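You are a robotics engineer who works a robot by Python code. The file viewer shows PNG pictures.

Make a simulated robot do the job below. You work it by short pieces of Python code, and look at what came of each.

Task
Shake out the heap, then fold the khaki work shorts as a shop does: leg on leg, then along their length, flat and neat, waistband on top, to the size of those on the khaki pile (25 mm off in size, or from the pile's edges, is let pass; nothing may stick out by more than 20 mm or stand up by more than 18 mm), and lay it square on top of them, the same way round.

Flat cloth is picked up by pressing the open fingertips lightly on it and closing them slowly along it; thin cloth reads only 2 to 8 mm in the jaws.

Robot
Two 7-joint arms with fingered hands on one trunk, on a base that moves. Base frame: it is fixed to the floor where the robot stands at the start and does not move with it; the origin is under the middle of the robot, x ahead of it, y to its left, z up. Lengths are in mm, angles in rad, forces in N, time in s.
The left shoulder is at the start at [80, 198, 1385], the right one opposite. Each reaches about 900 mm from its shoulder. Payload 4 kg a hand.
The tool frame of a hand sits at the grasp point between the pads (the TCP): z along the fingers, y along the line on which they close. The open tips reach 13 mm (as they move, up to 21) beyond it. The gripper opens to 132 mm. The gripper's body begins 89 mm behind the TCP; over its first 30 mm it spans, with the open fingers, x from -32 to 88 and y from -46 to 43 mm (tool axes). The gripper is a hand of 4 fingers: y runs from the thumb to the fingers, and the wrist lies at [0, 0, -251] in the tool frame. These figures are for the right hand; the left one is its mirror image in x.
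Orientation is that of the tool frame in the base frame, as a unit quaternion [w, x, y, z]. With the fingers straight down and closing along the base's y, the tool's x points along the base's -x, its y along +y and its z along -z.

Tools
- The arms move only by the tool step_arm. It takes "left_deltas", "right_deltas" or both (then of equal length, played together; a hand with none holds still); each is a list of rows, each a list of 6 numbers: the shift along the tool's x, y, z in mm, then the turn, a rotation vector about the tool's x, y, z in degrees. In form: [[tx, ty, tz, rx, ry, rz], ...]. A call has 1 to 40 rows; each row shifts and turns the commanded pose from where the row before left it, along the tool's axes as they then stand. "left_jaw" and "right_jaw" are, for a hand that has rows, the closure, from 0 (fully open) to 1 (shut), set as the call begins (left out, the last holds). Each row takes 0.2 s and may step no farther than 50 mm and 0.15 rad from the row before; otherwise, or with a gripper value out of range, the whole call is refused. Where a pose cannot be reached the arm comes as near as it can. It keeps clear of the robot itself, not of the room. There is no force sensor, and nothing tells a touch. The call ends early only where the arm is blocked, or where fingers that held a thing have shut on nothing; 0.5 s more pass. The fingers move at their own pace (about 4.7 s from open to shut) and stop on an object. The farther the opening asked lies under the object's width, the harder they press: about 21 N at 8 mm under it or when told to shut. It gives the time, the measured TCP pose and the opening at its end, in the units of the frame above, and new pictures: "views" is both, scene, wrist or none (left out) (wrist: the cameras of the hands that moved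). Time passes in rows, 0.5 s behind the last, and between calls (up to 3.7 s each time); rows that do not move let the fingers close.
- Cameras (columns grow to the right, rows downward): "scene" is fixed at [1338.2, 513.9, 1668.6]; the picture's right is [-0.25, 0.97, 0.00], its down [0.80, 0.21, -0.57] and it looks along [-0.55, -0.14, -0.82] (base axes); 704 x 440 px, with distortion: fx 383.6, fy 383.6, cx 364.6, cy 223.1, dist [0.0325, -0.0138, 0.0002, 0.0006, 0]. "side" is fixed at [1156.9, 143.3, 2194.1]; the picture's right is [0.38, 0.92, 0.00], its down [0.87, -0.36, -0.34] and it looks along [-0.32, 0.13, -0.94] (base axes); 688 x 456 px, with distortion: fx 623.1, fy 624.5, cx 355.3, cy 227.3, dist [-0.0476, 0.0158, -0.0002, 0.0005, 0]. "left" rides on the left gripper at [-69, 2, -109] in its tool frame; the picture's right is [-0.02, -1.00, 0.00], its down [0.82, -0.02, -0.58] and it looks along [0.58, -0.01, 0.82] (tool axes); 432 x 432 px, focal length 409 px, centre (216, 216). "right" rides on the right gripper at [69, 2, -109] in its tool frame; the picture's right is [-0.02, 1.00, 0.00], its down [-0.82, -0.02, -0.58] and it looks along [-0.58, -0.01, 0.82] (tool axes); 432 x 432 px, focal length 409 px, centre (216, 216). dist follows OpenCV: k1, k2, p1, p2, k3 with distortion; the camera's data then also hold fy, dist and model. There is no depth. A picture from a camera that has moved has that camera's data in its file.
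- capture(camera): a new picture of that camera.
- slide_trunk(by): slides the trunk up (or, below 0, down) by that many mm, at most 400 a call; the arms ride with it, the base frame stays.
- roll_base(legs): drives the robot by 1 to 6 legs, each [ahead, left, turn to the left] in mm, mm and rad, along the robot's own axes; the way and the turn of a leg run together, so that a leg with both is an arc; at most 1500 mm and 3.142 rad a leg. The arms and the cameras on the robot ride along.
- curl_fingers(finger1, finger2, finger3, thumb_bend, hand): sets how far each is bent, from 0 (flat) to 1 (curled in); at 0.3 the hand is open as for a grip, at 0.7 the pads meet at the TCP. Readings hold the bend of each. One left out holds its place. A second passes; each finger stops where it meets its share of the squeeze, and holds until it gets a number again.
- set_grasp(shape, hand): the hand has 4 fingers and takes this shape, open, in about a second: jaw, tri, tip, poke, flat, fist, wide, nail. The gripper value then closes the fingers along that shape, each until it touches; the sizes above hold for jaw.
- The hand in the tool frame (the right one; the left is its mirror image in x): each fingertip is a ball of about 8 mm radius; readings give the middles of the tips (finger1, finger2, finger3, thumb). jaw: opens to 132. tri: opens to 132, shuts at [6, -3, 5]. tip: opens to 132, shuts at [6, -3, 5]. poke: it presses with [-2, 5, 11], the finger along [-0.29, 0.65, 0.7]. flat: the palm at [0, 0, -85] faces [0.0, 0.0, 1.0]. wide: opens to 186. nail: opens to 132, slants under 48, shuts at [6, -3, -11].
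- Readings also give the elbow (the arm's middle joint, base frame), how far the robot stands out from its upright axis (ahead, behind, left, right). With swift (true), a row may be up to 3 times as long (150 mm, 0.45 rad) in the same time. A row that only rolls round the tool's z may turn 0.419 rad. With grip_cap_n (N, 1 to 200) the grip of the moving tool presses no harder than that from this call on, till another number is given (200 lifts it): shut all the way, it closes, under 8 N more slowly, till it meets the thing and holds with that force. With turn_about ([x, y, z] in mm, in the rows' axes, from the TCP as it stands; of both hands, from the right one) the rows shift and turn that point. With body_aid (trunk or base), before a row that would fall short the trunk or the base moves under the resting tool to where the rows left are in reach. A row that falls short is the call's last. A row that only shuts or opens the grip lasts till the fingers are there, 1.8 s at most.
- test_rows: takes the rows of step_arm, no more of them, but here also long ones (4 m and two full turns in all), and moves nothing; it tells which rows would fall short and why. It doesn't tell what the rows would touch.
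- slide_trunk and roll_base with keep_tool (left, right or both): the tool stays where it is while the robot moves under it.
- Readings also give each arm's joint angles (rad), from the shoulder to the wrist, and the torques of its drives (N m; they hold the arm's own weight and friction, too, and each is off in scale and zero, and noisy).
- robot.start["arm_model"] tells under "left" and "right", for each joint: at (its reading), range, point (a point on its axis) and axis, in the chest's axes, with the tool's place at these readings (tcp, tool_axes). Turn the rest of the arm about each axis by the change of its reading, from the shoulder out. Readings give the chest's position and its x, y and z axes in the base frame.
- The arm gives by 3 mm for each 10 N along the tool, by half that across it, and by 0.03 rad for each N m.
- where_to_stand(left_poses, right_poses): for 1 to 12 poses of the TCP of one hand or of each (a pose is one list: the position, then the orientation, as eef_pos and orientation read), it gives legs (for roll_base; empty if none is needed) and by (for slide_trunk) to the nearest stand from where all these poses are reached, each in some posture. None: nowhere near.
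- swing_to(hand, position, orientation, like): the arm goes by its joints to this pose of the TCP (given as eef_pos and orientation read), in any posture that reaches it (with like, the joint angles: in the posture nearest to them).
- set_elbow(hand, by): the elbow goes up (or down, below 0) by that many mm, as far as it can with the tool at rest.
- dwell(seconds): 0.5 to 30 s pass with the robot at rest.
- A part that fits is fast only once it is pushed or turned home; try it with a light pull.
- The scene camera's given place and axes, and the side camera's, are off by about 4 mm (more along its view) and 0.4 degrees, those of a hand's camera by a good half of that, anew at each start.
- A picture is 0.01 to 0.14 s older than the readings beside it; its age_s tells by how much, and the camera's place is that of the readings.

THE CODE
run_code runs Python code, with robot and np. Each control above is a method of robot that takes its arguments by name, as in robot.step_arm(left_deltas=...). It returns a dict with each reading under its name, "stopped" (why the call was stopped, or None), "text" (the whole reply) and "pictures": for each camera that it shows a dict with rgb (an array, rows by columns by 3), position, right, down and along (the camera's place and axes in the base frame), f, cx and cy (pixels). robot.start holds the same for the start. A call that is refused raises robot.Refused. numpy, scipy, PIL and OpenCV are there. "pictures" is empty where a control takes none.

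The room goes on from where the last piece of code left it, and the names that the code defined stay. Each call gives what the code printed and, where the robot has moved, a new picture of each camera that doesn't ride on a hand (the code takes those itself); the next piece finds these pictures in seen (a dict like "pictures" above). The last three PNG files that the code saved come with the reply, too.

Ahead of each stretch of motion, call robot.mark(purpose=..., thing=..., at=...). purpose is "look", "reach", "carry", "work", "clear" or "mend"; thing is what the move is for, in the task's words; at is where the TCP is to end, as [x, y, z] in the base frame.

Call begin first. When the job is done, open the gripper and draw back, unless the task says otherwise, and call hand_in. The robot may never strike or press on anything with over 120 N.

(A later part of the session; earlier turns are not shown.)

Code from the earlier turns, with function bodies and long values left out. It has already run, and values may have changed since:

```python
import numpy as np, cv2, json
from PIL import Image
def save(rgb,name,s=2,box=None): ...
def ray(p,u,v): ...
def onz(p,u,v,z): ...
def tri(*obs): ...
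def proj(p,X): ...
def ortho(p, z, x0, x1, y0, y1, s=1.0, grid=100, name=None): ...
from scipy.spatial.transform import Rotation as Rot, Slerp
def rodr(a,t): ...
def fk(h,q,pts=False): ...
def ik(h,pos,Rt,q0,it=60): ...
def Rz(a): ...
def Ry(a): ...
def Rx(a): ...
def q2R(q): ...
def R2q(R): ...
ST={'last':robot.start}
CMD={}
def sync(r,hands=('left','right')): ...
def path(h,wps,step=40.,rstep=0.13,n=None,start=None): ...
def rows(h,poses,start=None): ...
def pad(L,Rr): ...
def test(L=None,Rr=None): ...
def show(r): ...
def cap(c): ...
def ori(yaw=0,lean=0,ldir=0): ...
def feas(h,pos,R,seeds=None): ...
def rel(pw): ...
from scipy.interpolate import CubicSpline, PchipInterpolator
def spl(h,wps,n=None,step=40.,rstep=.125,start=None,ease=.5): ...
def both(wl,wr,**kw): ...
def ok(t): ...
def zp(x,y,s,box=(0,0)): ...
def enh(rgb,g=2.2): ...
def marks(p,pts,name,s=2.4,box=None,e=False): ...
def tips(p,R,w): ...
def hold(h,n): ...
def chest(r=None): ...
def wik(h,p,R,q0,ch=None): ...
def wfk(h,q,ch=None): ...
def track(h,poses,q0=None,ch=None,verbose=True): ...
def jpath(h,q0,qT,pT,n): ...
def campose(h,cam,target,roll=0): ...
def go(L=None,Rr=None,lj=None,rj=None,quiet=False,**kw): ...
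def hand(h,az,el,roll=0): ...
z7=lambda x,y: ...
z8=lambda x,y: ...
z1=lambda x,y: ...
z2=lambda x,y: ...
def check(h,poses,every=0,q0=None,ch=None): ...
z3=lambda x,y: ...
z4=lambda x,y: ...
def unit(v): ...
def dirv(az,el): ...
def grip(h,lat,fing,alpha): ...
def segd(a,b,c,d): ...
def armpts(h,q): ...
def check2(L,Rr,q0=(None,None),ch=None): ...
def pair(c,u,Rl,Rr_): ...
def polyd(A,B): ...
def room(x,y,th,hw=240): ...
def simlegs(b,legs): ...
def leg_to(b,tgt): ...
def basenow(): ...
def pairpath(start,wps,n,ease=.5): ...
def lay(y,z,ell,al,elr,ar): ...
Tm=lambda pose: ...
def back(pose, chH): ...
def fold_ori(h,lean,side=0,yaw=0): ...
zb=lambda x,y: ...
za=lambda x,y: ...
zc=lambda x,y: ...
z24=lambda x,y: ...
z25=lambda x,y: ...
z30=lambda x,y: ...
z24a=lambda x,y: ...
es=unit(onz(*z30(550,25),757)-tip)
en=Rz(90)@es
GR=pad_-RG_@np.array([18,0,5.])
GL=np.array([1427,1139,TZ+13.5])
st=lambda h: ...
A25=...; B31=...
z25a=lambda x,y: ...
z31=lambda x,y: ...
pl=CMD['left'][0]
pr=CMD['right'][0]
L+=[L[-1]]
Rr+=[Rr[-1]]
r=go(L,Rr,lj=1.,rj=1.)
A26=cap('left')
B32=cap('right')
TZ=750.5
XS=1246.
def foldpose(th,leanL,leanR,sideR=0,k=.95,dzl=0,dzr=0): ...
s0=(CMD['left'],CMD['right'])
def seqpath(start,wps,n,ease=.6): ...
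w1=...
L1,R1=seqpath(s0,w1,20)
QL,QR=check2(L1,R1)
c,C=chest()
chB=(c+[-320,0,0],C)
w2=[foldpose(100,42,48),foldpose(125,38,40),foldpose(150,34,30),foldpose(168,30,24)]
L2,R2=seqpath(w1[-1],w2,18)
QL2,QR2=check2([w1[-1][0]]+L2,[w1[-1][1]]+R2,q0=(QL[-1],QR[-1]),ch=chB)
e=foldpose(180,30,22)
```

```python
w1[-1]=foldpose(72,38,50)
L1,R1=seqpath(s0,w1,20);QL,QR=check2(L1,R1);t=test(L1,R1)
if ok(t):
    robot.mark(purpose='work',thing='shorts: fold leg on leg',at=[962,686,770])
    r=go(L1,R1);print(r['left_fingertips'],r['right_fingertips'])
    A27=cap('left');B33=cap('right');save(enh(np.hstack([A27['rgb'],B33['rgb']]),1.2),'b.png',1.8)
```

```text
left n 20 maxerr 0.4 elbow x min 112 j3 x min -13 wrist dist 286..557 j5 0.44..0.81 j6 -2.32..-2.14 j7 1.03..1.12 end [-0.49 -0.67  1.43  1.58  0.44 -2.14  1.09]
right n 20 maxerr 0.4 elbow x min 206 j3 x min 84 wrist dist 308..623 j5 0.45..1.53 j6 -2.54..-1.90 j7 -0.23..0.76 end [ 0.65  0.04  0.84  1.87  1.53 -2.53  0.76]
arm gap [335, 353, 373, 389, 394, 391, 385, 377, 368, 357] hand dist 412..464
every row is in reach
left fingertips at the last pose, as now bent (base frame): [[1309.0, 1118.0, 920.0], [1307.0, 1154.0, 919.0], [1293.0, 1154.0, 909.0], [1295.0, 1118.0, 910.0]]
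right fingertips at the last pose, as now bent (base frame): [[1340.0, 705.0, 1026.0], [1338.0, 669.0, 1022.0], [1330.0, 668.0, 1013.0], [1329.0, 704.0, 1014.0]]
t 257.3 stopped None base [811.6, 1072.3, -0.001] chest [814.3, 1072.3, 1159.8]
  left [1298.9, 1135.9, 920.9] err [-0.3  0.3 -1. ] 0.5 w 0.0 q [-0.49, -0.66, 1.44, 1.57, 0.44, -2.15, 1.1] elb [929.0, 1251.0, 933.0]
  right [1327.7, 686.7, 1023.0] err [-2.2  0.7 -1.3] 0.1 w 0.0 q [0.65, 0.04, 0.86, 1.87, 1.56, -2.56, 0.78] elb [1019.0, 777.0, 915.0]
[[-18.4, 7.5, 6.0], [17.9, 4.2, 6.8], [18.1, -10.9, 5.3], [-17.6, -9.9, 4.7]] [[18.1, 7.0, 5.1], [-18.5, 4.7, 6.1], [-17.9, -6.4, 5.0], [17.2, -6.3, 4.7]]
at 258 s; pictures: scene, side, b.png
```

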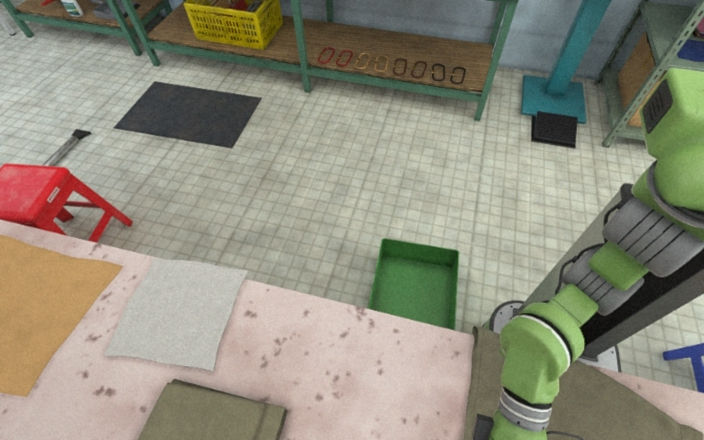

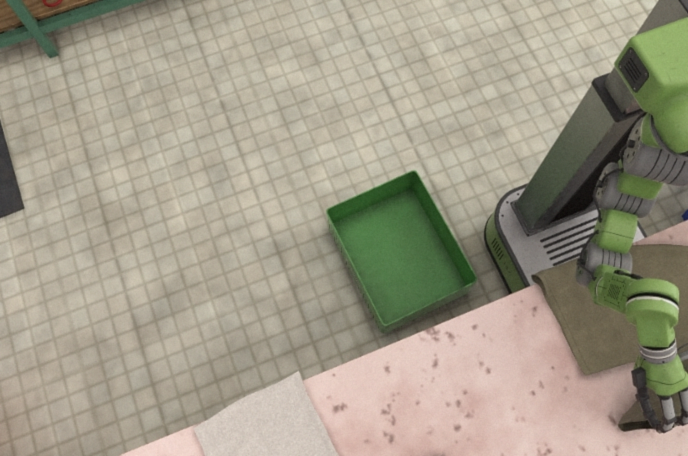

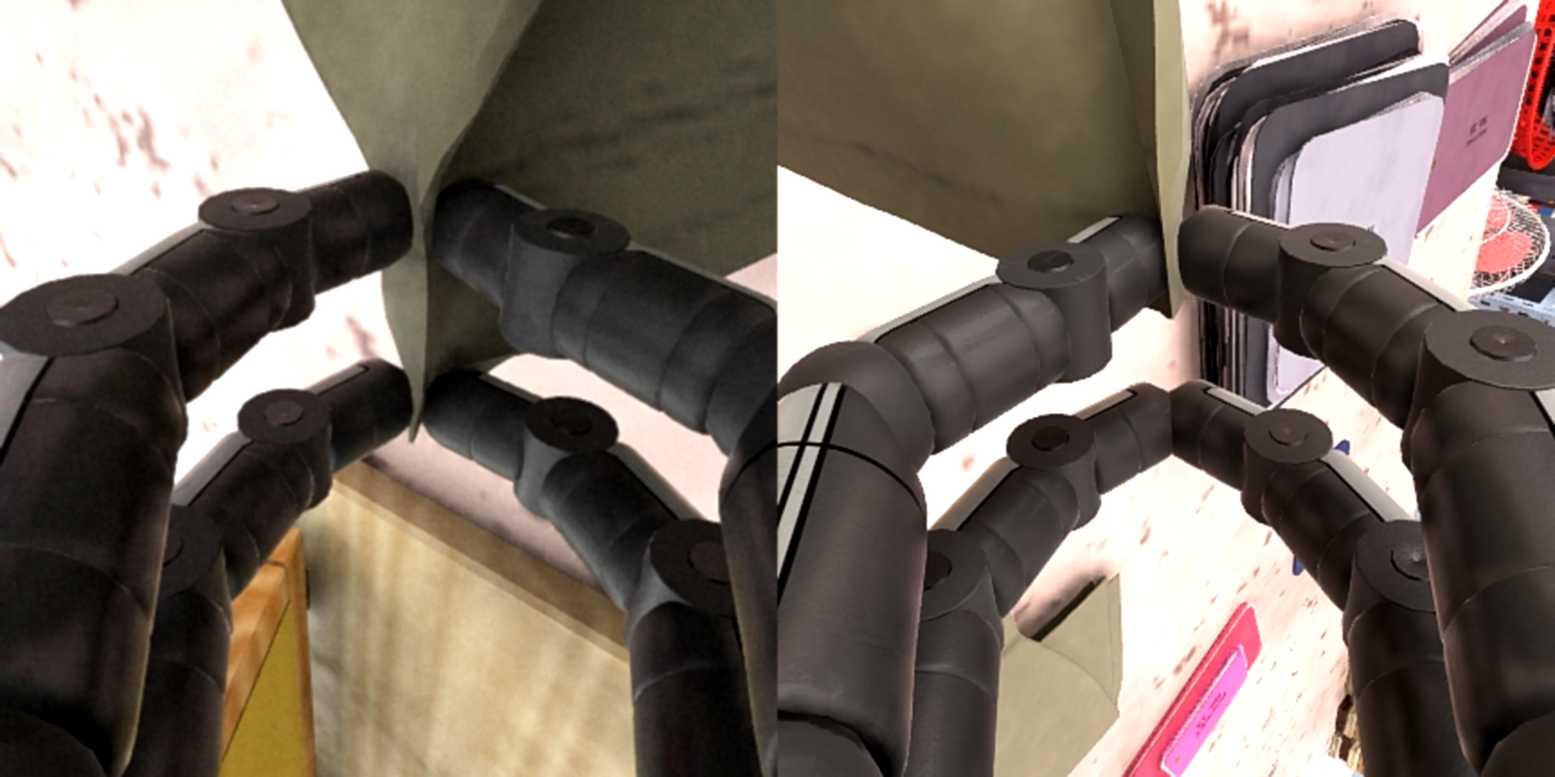

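```python
robot.mark(purpose='work',thing='shorts: fold leg on leg',at=[962,686,770])
keep=(CMD['left'],CMD['right'])
r=robot.roll_base(legs=[[-310,0,0]],keep_tool='both');ST['last']=r;show(r);sync(r)
if not r['stopped']:
    w2=[foldpose(98,42,48,k=.97),foldpose(125,40,42,k=.98),foldpose(150,38,36,k=.98),foldpose(171,36,32,k=.98)]
    L2,R2=seqpath((CMD['left'],CMD['right']),w2,20,ease=.8);check2(L2,R2);t=test(L2,R2)
    if ok(t):
        r=go(L2,R2)
        D10=cap('side');S10=cap('scene')
        a=ortho(D10,757,900,1450,600,1200,1.4,grid=50);b_=ortho(S10,757,900,1450,600,1200,1.4,grid=50)
        Image.fromarray(np.hstack([a,b_])).save('a.png')
        A28=cap('left');B34=cap('right');save(enh(np.hstack([A28['rgb'],B34['rgb']]),1.2),'b.png',1.8)
```

```text
t 264.9 stopped None base [511.5, 1072.8, -0.003] chest [516.5, 1072.7, 1159.8]
  left [1307.7, 1137.0, 919.7] err [ 8.5  1.4 -2.2] 0.4 w 0.0 q [-0.23, 0.67, 0.75, 0.54, 0.3, -1.56, 0.69] elb [860.0, 1207.0, 1039.0]
  right [1338.9, 687.8, 1021.9] err [ 9.   1.8 -2.4] 0.3 w 0.0 q [0.33, 0.99, 0.21, 0.98, 0.74, -1.6, 0.2] elb [885.0, 776.0, 1041.0]
left n 20 maxerr 0.5 elbow x min 141 j3 x min 13 wrist dist 387..563 j5 0.28..0.37 j6 -1.84..-1.59 j7 0.70..0.88 end [-0.39 -0.44  1.16  1.27  0.28 -1.68  0.87]
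right n 20 maxerr 0.5 elbow x min 120 j3 x min 53 wrist dist 317..568 j5 0.76..1.46 j6 -2.61..-1.67 j7 0.23..0.76 end [ 0.67 -0.19  0.5   2.01  1.22 -2.34  0.37]
arm gap [392, 392, 394, 393, 387, 379, 370, 366, 363, 363] hand dist 460..462
every row is in reach
left fingertips at the last pose, as now bent (base frame): [[1086.0, 1114.0, 792.0], [1085.0, 1150.0, 790.0], [1071.0, 1150.0, 782.0], [1071.0, 1114.0, 783.0]]
right fingertips at the last pose, as now bent (base frame): [[972.0, 705.0, 812.0], [970.0, 669.0, 810.0], [961.0, 669.0, 805.0], [961.0, 705.0, 805.0]]
t 270.6 stopped None base [511.5, 1072.8, -0.003] chest [513.3, 1073.1, 1156.1]
  left [1076.4, 1132.3, 792.9] err [0.3 0.  0. ] 0.3 w 0.0 q [-0.39, -0.44, 1.19, 1.24, 0.29, -1.68, 0.87] elb [656.0, 1245.0, 906.0]
  right [963.1, 687.1, 812.7] err [0.3 1.1 0.4] 0.2 w 0.0 q [0.67, -0.24, 0.59, 1.96, 1.2, -2.32, 0.36] elb [632.0, 844.0, 848.0]
at 271 s; pictures: scene, side, a.png, b.png
```

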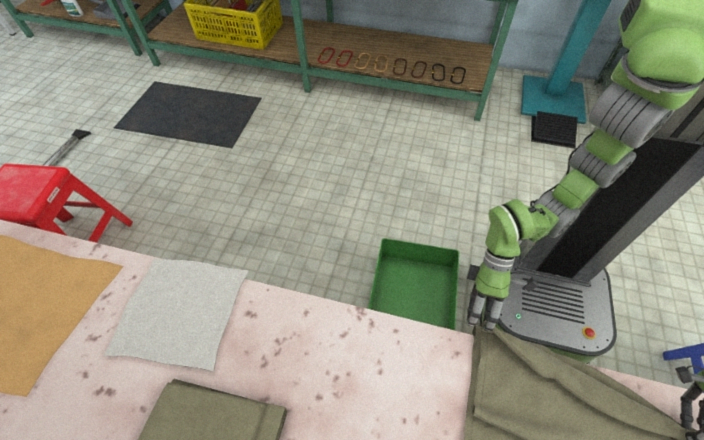

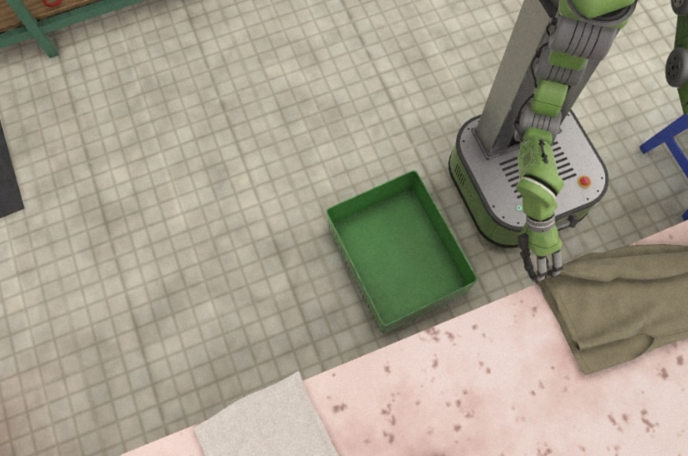

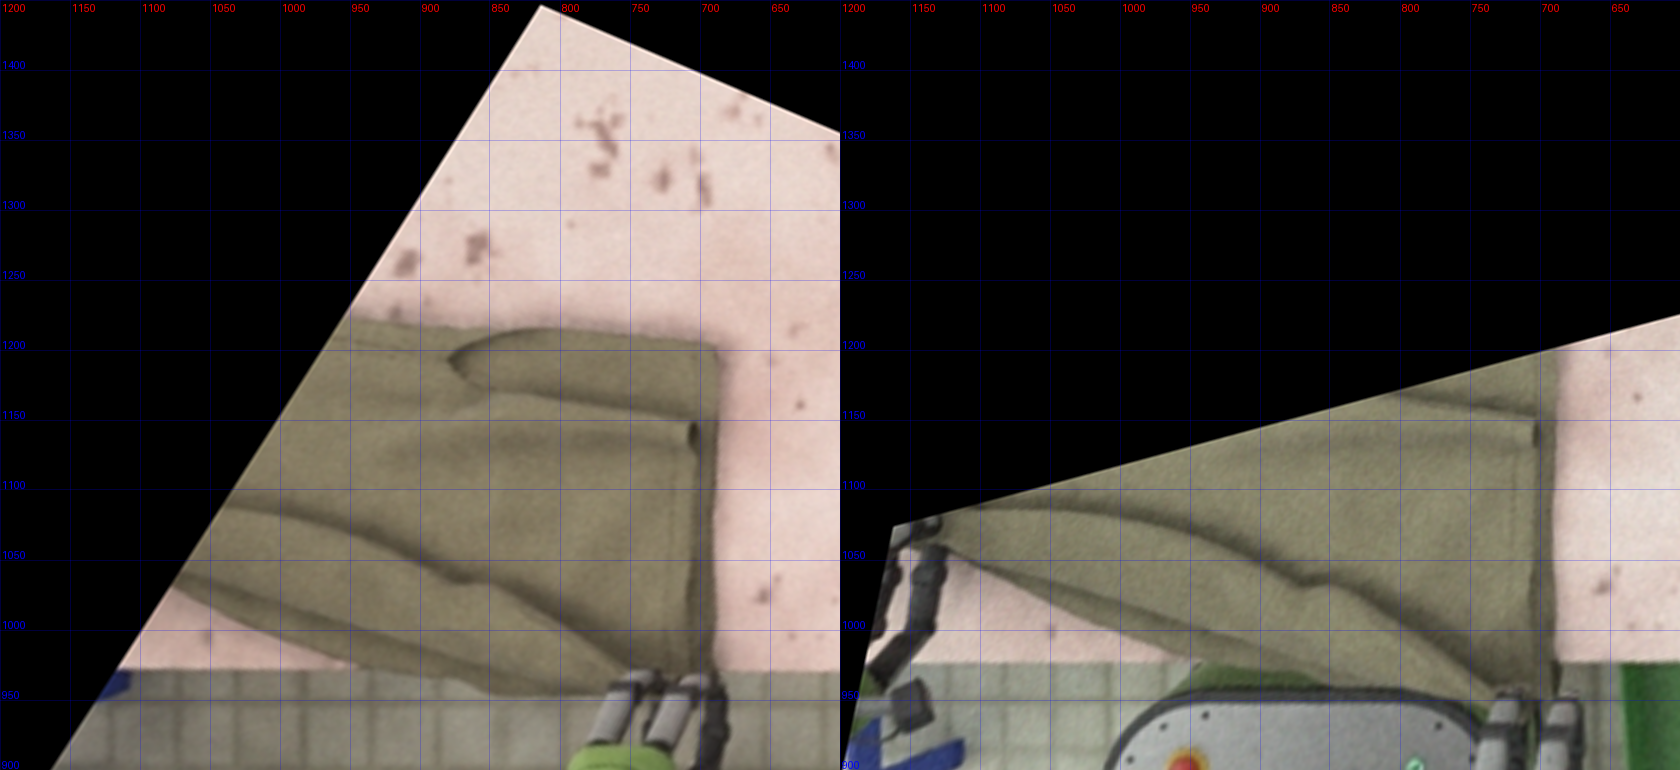

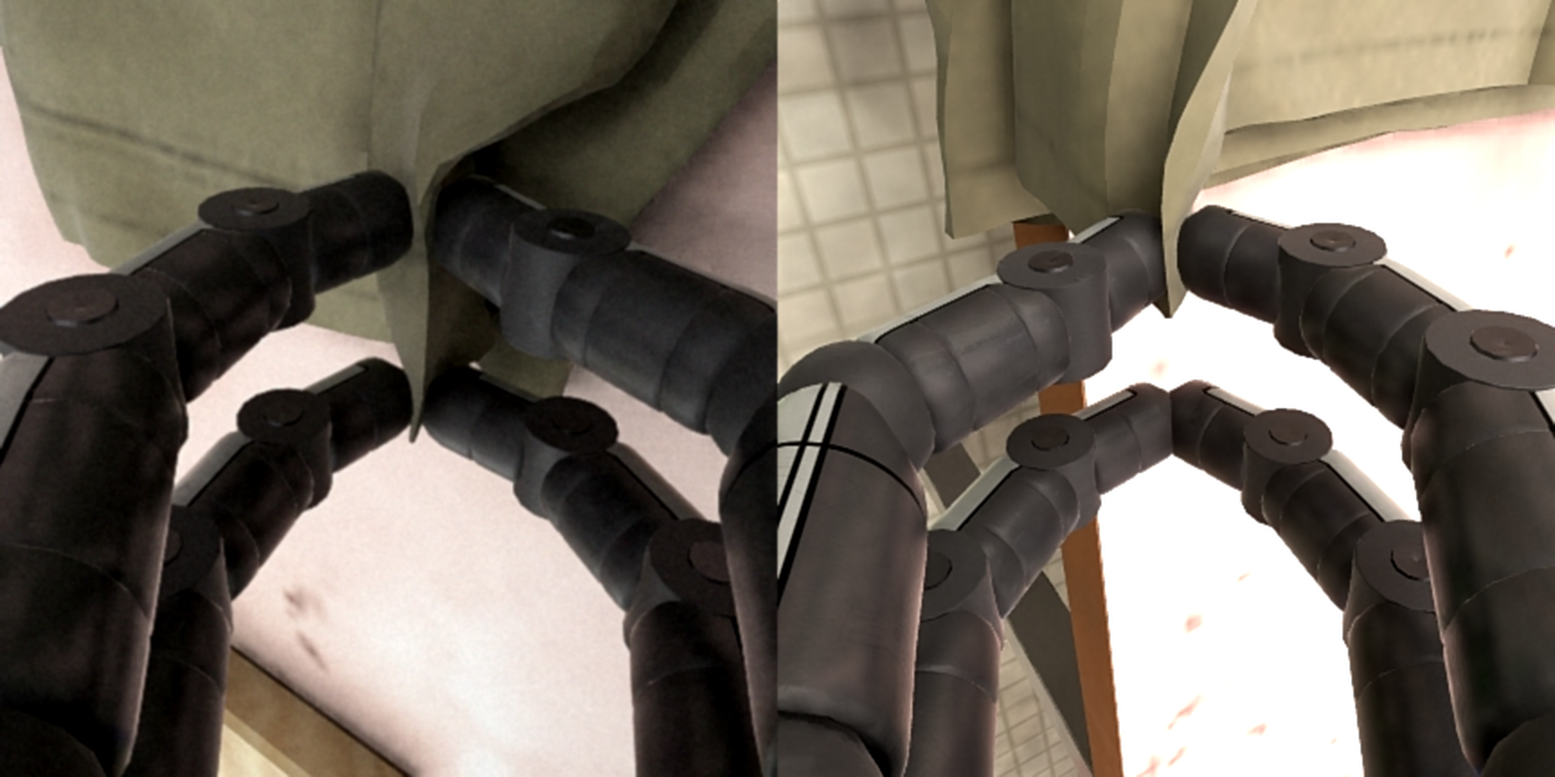

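```python
def fp(dxr,hr,dxl,hl,lean=38,yr=704,yl=1133):
    Rl=fold_ori('left',lean);Rr_=fold_ori('right',lean)
    return (np.array([XS+dxl,yl,TZ+hl])-Rl@np.array([0,0,5.]),Rl),(np.array([XS+dxr,yr,TZ+hr])-Rr_@np.array([18,0,5.]),Rr_)
La,Ra=seqpath((CMD['left'],CMD['right']),[fp(-190,130,-113,76),fp(-40,272,-26,165,42),fp(8,255,6,152,42)],12)
Lb,Rb=seqpath((La[-1],Ra[-1]),[fp(-120,128,-70,78,42),fp(-222,36,-130,28,40)],12)
check2(La+Lb,Ra+Rb);t=test(La+Lb,Ra+Rb)
def tops(x0=900,x1=1450,y0=600,y1=1200,s=1.4,z=757,name='a.png'):
    D_=cap('side');S_=cap('scene')
    Image.fromarray(np.hstack([ortho(D_,z,x0,x1,y0,y1,s,grid=50),ortho(S_,z,x0,x1,y0,y1,s,grid=50)])).save(name);return D_,S_
def hands(name='b.png'):
    A=cap('left');B=cap('right');save(enh(np.hstack([A['rgb'],B['rgb']]),1.2),name,1.8);return A,B
if ok(t):
    robot.mark(purpose='mend',thing='shorts: lay the top leg on the lower one again',at=Rb[-1][0].tolist())
    r=go(La+Lb,Ra+Rb);tops();hands()
```

```text
left n 24 maxerr 0.5 elbow x min 152 j3 x min 18 wrist dist 402..510 j5 0.20..0.34 j6 -1.74..-1.51 j7 0.72..0.86 end [-0.36 -0.34  1.1   1.17  0.2  -1.51  0.8 ]
right n 24 maxerr 0.0 elbow x min 125 j3 x min 53 wrist dist 336..527 j5 0.92..1.20 j6 -2.38..-1.92 j7 0.13..0.63 end [ 0.61 -0.14  0.42  1.9   1.   -1.92  0.13]
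arm gap [366, 372, 380, 385, 390, 393, 394, 392, 388, 384, 378, 373] hand dist 452..459
every row is in reach
left fingertips at the last pose, as now bent (base frame): [[1122.0, 1115.0, 783.0], [1121.0, 1151.0, 780.0], [1108.0, 1151.0, 772.0], [1109.0, 1115.0, 772.0]]
right fingertips at the last pose, as now bent (base frame): [[1031.0, 705.0, 792.0], [1028.0, 669.0, 789.0], [1020.0, 669.0, 783.0], [1020.0, 705.0, 783.0]]
t 275.9 stopped None base [511.5, 1072.8, -0.003] chest [513.2, 1073.2, 1162.7]
  left [1112.8, 1133.2, 783.1] err [0.  0.2 0.8] 0.1 w 0.0 q [-0.37, -0.35, 1.11, 1.15, 0.19, -1.49, 0.8] elb [670.0, 1241.0, 908.0]
  right [1021.1, 687.1, 790.9] err [0.3 1.1 0.6] 0.2 w 0.0 q [0.61, -0.22, 0.54, 1.82, 0.97, -1.86, 0.08] elb [632.0, 848.0, 851.0]
at 277 s; pictures: scene, side, a.png, b.png
```

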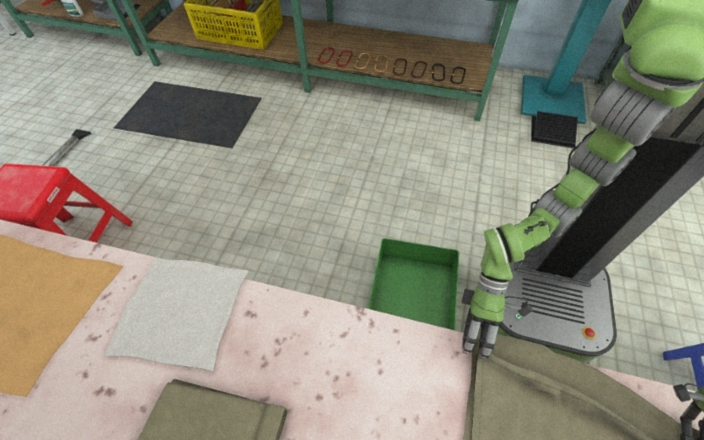

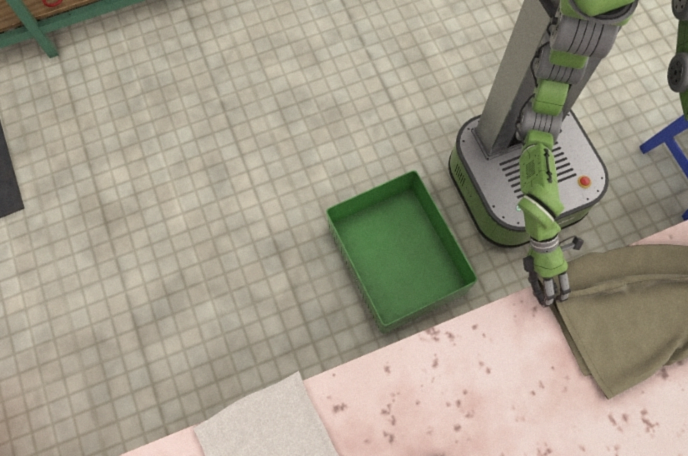

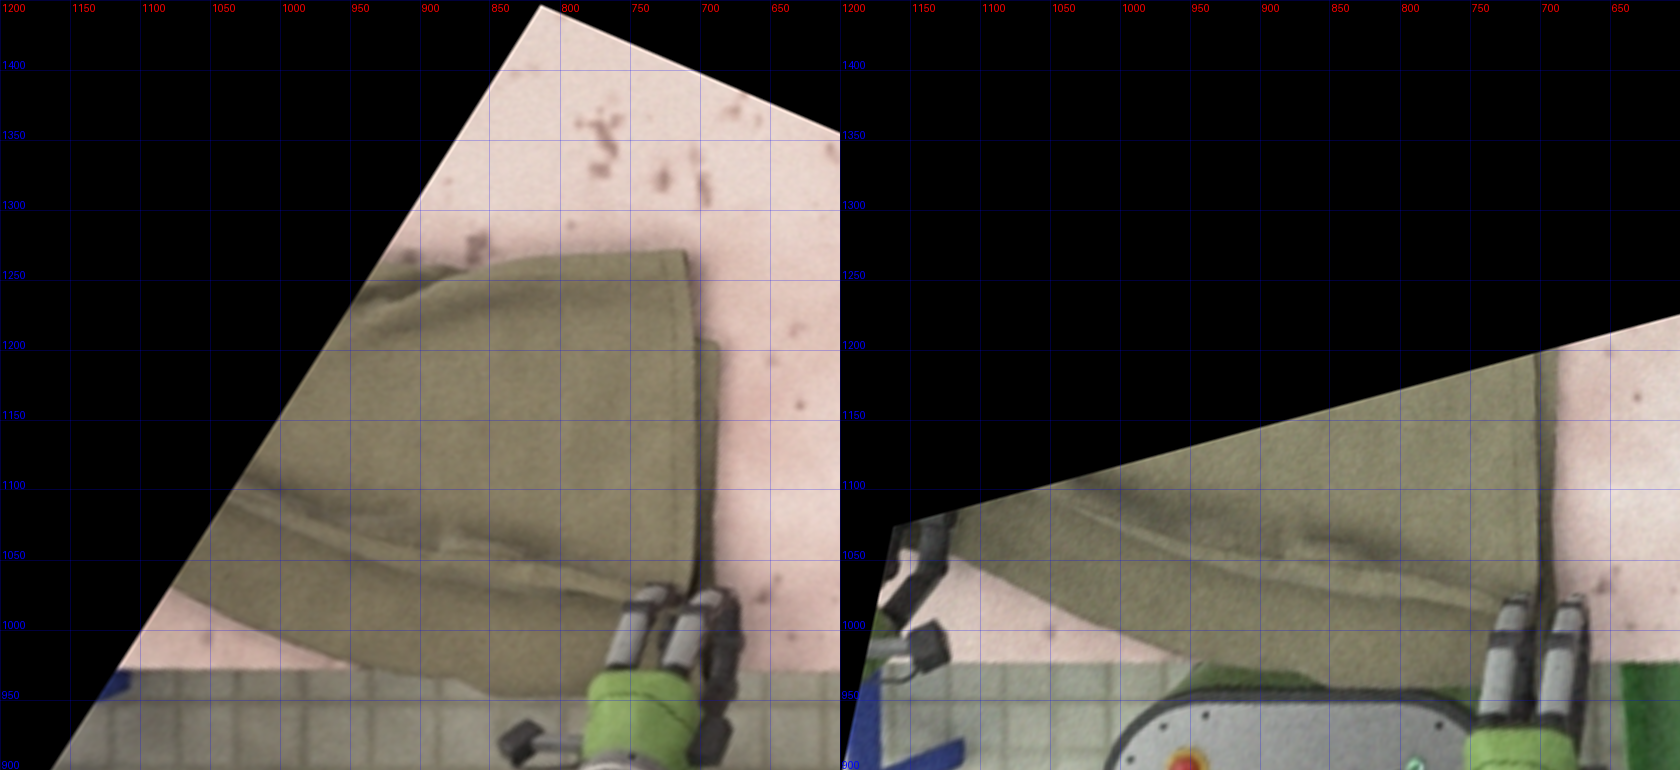

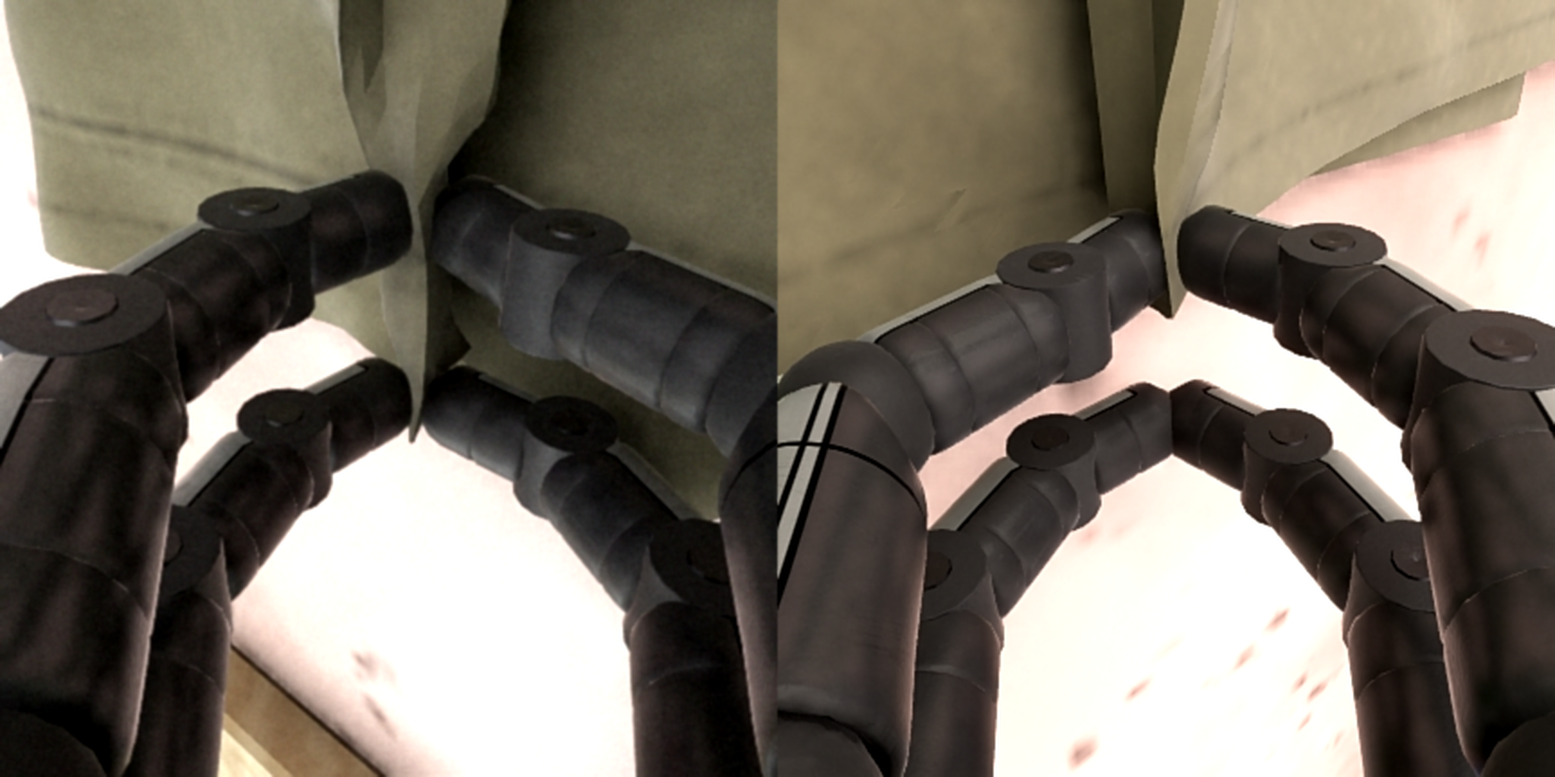

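```python
show(ST['last'])
```

```text
t 275.9 stopped None base [511.5, 1072.8, -0.003] chest [513.2, 1073.2, 1162.7]
  left [1112.8, 1133.2, 783.1] err [0.  0.2 0.8] 0.1 w 0.0 q [-0.37, -0.35, 1.11, 1.15, 0.19, -1.49, 0.8] elb [670.0, 1241.0, 908.0]
  right [1021.1, 687.1, 790.9] err [0.3 1.1 0.6] 0.2 w 0.0 q [0.61, -0.22, 0.54, 1.82, 0.97, -1.86, 0.08] elb [632.0, 848.0, 851.0]
at 277 s; pictures: none, as the robot has not moved
```

```python
D_,S_=tops()
hands()
save(S_['rgb'],'c.png',2)
```

```text
at 277 s; pictures: a.png, b.png, c.png
```

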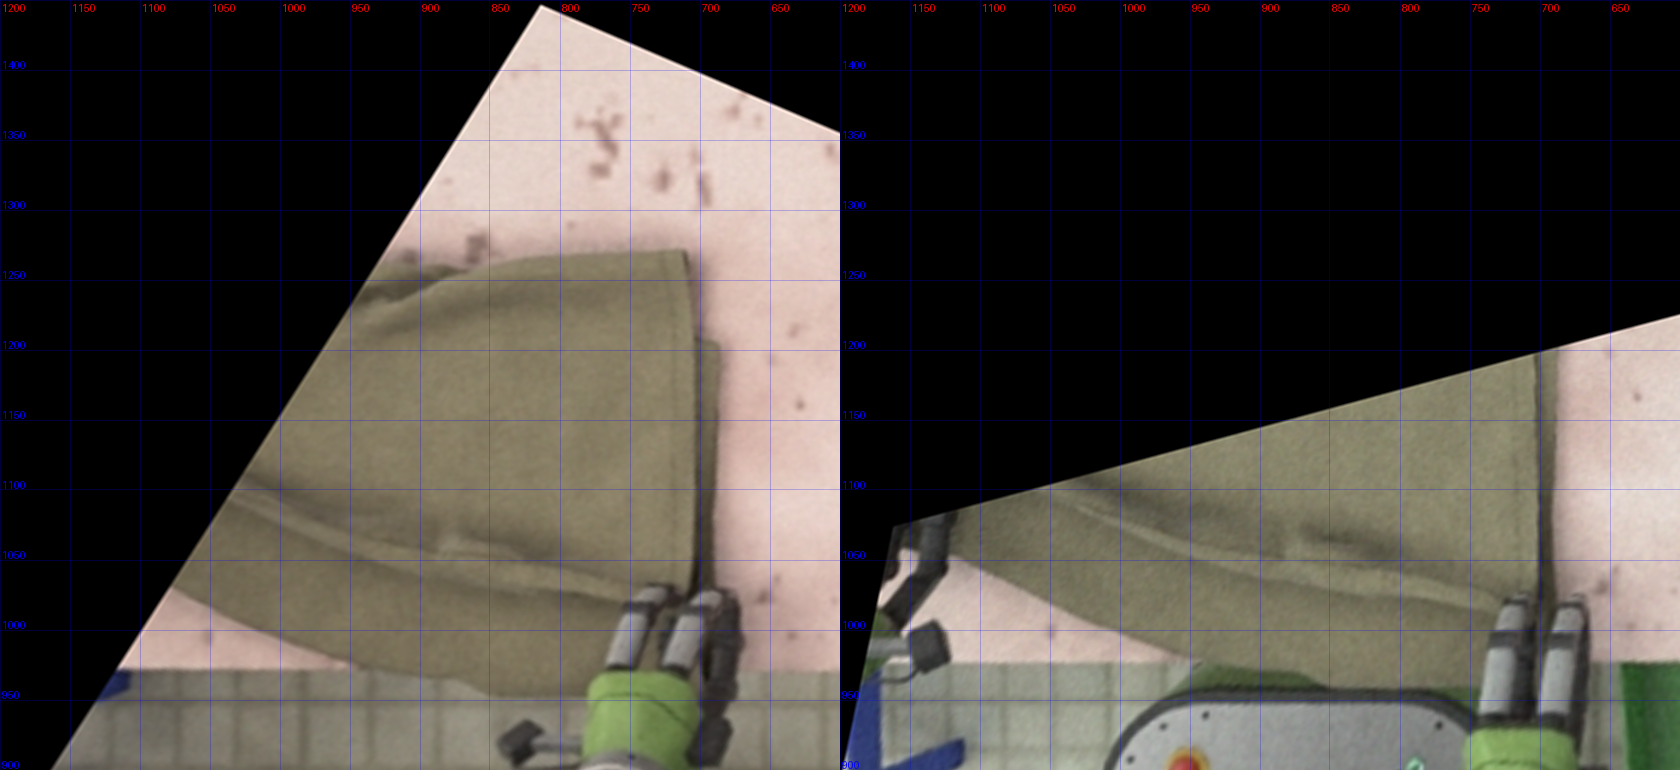

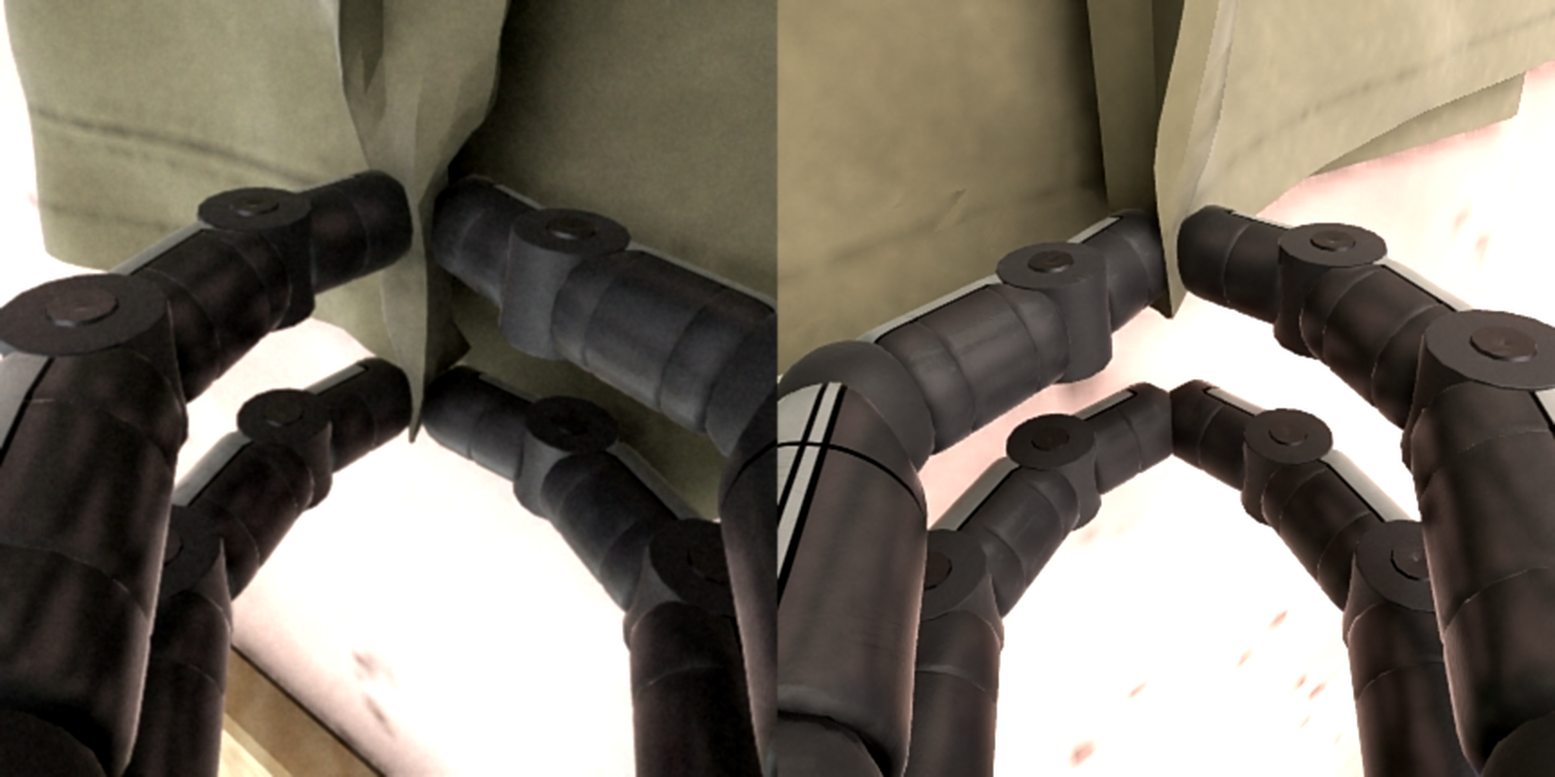

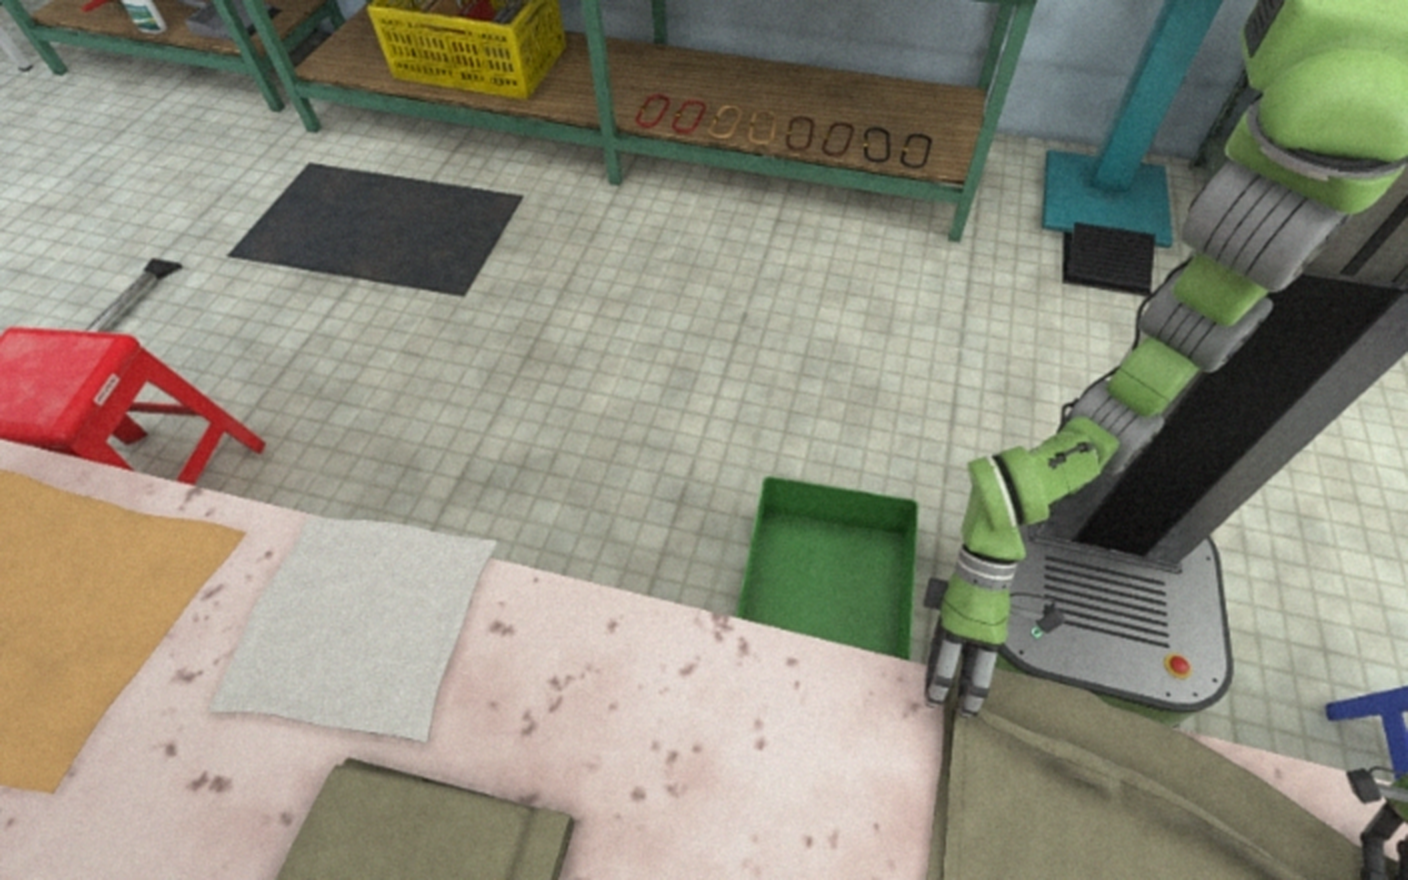

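```python
robot.mark(purpose='work',thing='khaki work shorts',at=[972,676,781])
st=(CMD['left'],CMD['right'])
w=[fp(-246,30,-146,25,40,yr=699,yl=1133),fp(-272,27,-160,24,40,yr=694,yl=1133)]
L,Rr=seqpath(st,w,7)
check2(L,Rr)
t=test(L,Rr)
if ok(t):
    go(L,Rr)
    D_,S_=tops();hands()
```

```text
left n 7 maxerr 0.1 elbow x min 131 j3 x min 8 wrist dist 404..425 j5 0.17..0.19 j6 -1.50..-1.49 j7 0.80..0.83 end [-0.39 -0.47  1.14  1.24  0.17 -1.5   0.83]
right n 7 maxerr 0.2 elbow x min 90 j3 x min 38 wrist dist 349..371 j5 0.98..1.06 j6 -1.90..-1.86 j7 -0.01..0.07 end [ 0.74 -0.33  0.54  1.91  1.06 -1.9  -0.01]
arm gap [367, 364, 359, 355] hand dist 457..470
every row is in reach
left fingertips at the last pose, as now bent (base frame): [[1092.0, 1115.0, 779.0], [1091.0, 1151.0, 776.0], [1078.0, 1151.0, 768.0], [1079.0, 1115.0, 768.0]]
right fingertips at the last pose, as now bent (base frame): [[980.0, 695.0, 782.0], [978.0, 659.0, 780.0], [970.0, 659.0, 774.0], [970.0, 695.0, 774.0]]
t 278.6 stopped None base [511.5, 1072.8, -0.003] chest [513.2, 1073.3, 1162.7]
  left [1083.4, 1132.7, 778.4] err [ 0.6 -0.3  0.1] 0.1 w 0.0 q [-0.4, -0.47, 1.14, 1.24, 0.17, -1.5, 0.83] elb [645.0, 1249.0, 904.0]
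  right [970.9, 677.9, 782.5] err [0.1 1.9 1.2] 0.2 w 0.0 q [0.74, -0.34, 0.55, 1.91, 1.05, -1.89, -0.0] elb [601.0, 867.0, 848.0]
at 279 s; pictures: scene, side, a.png, b.png
```

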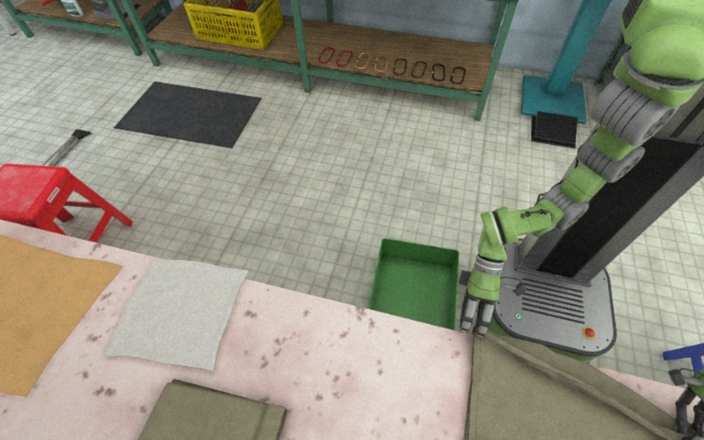

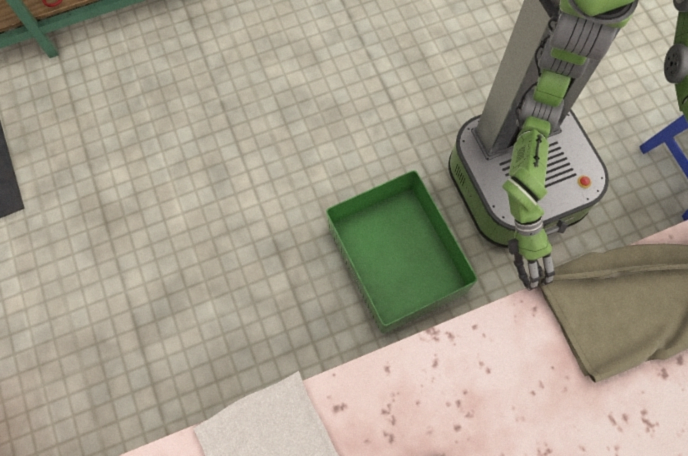

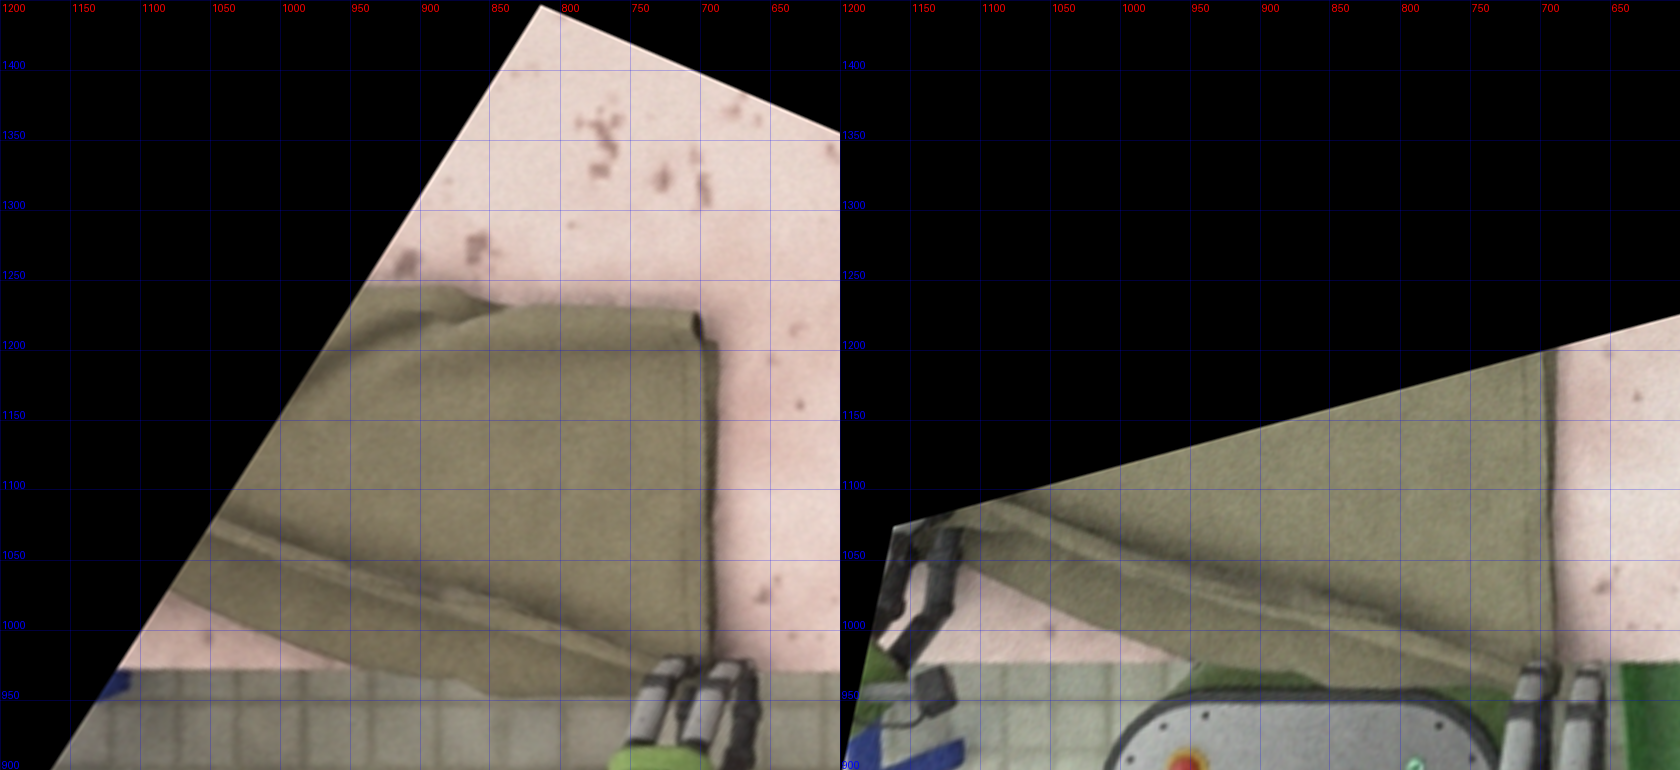

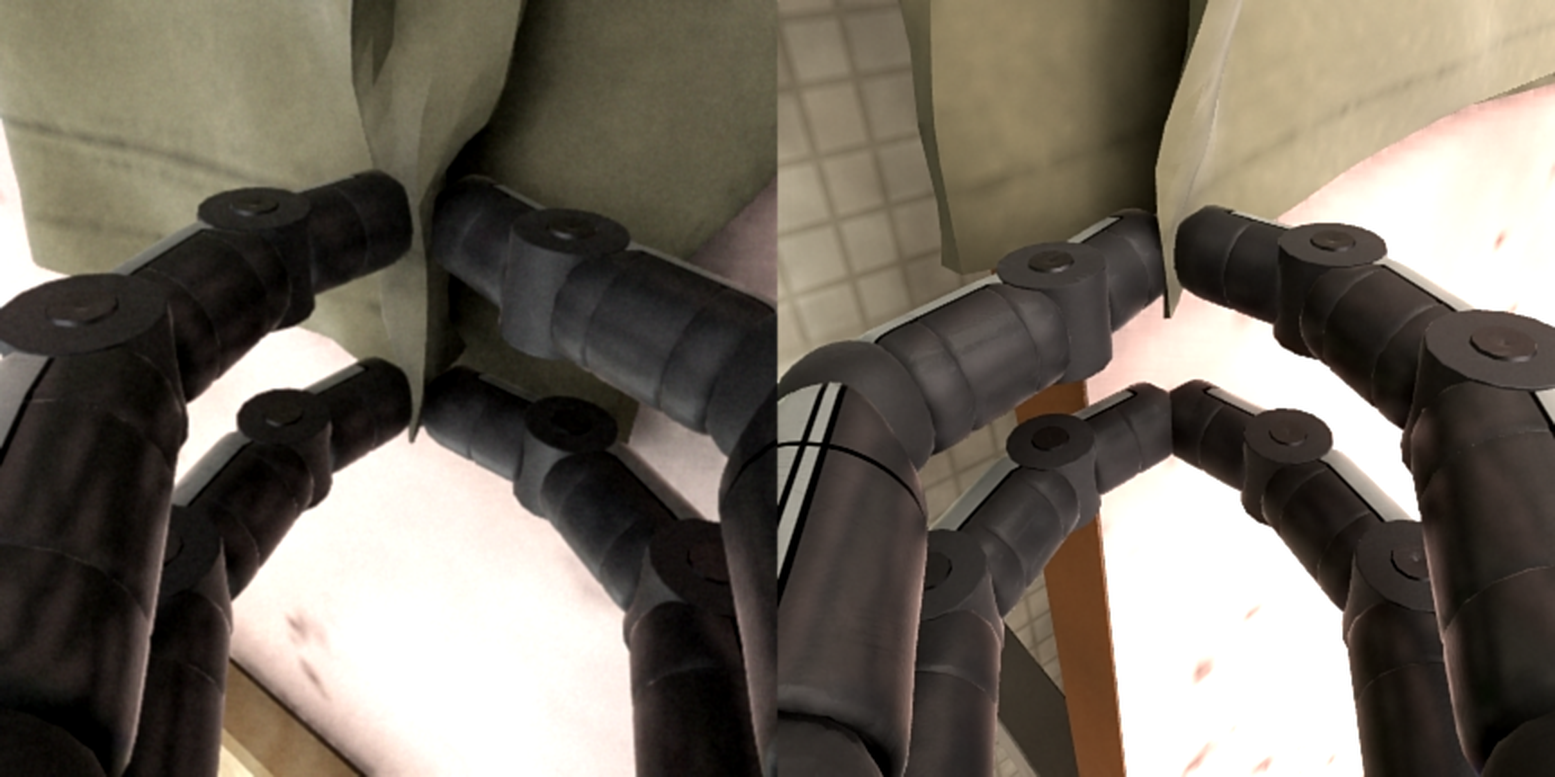

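```python
save(enh(D_['rgb'],1.0),'a.png',8,(520,220,688,400))
save(enh(S_['rgb'],1.0),'b.png',6,(455,310,704,440))
```

```text
at 279 s; pictures: a.png, b.png
```

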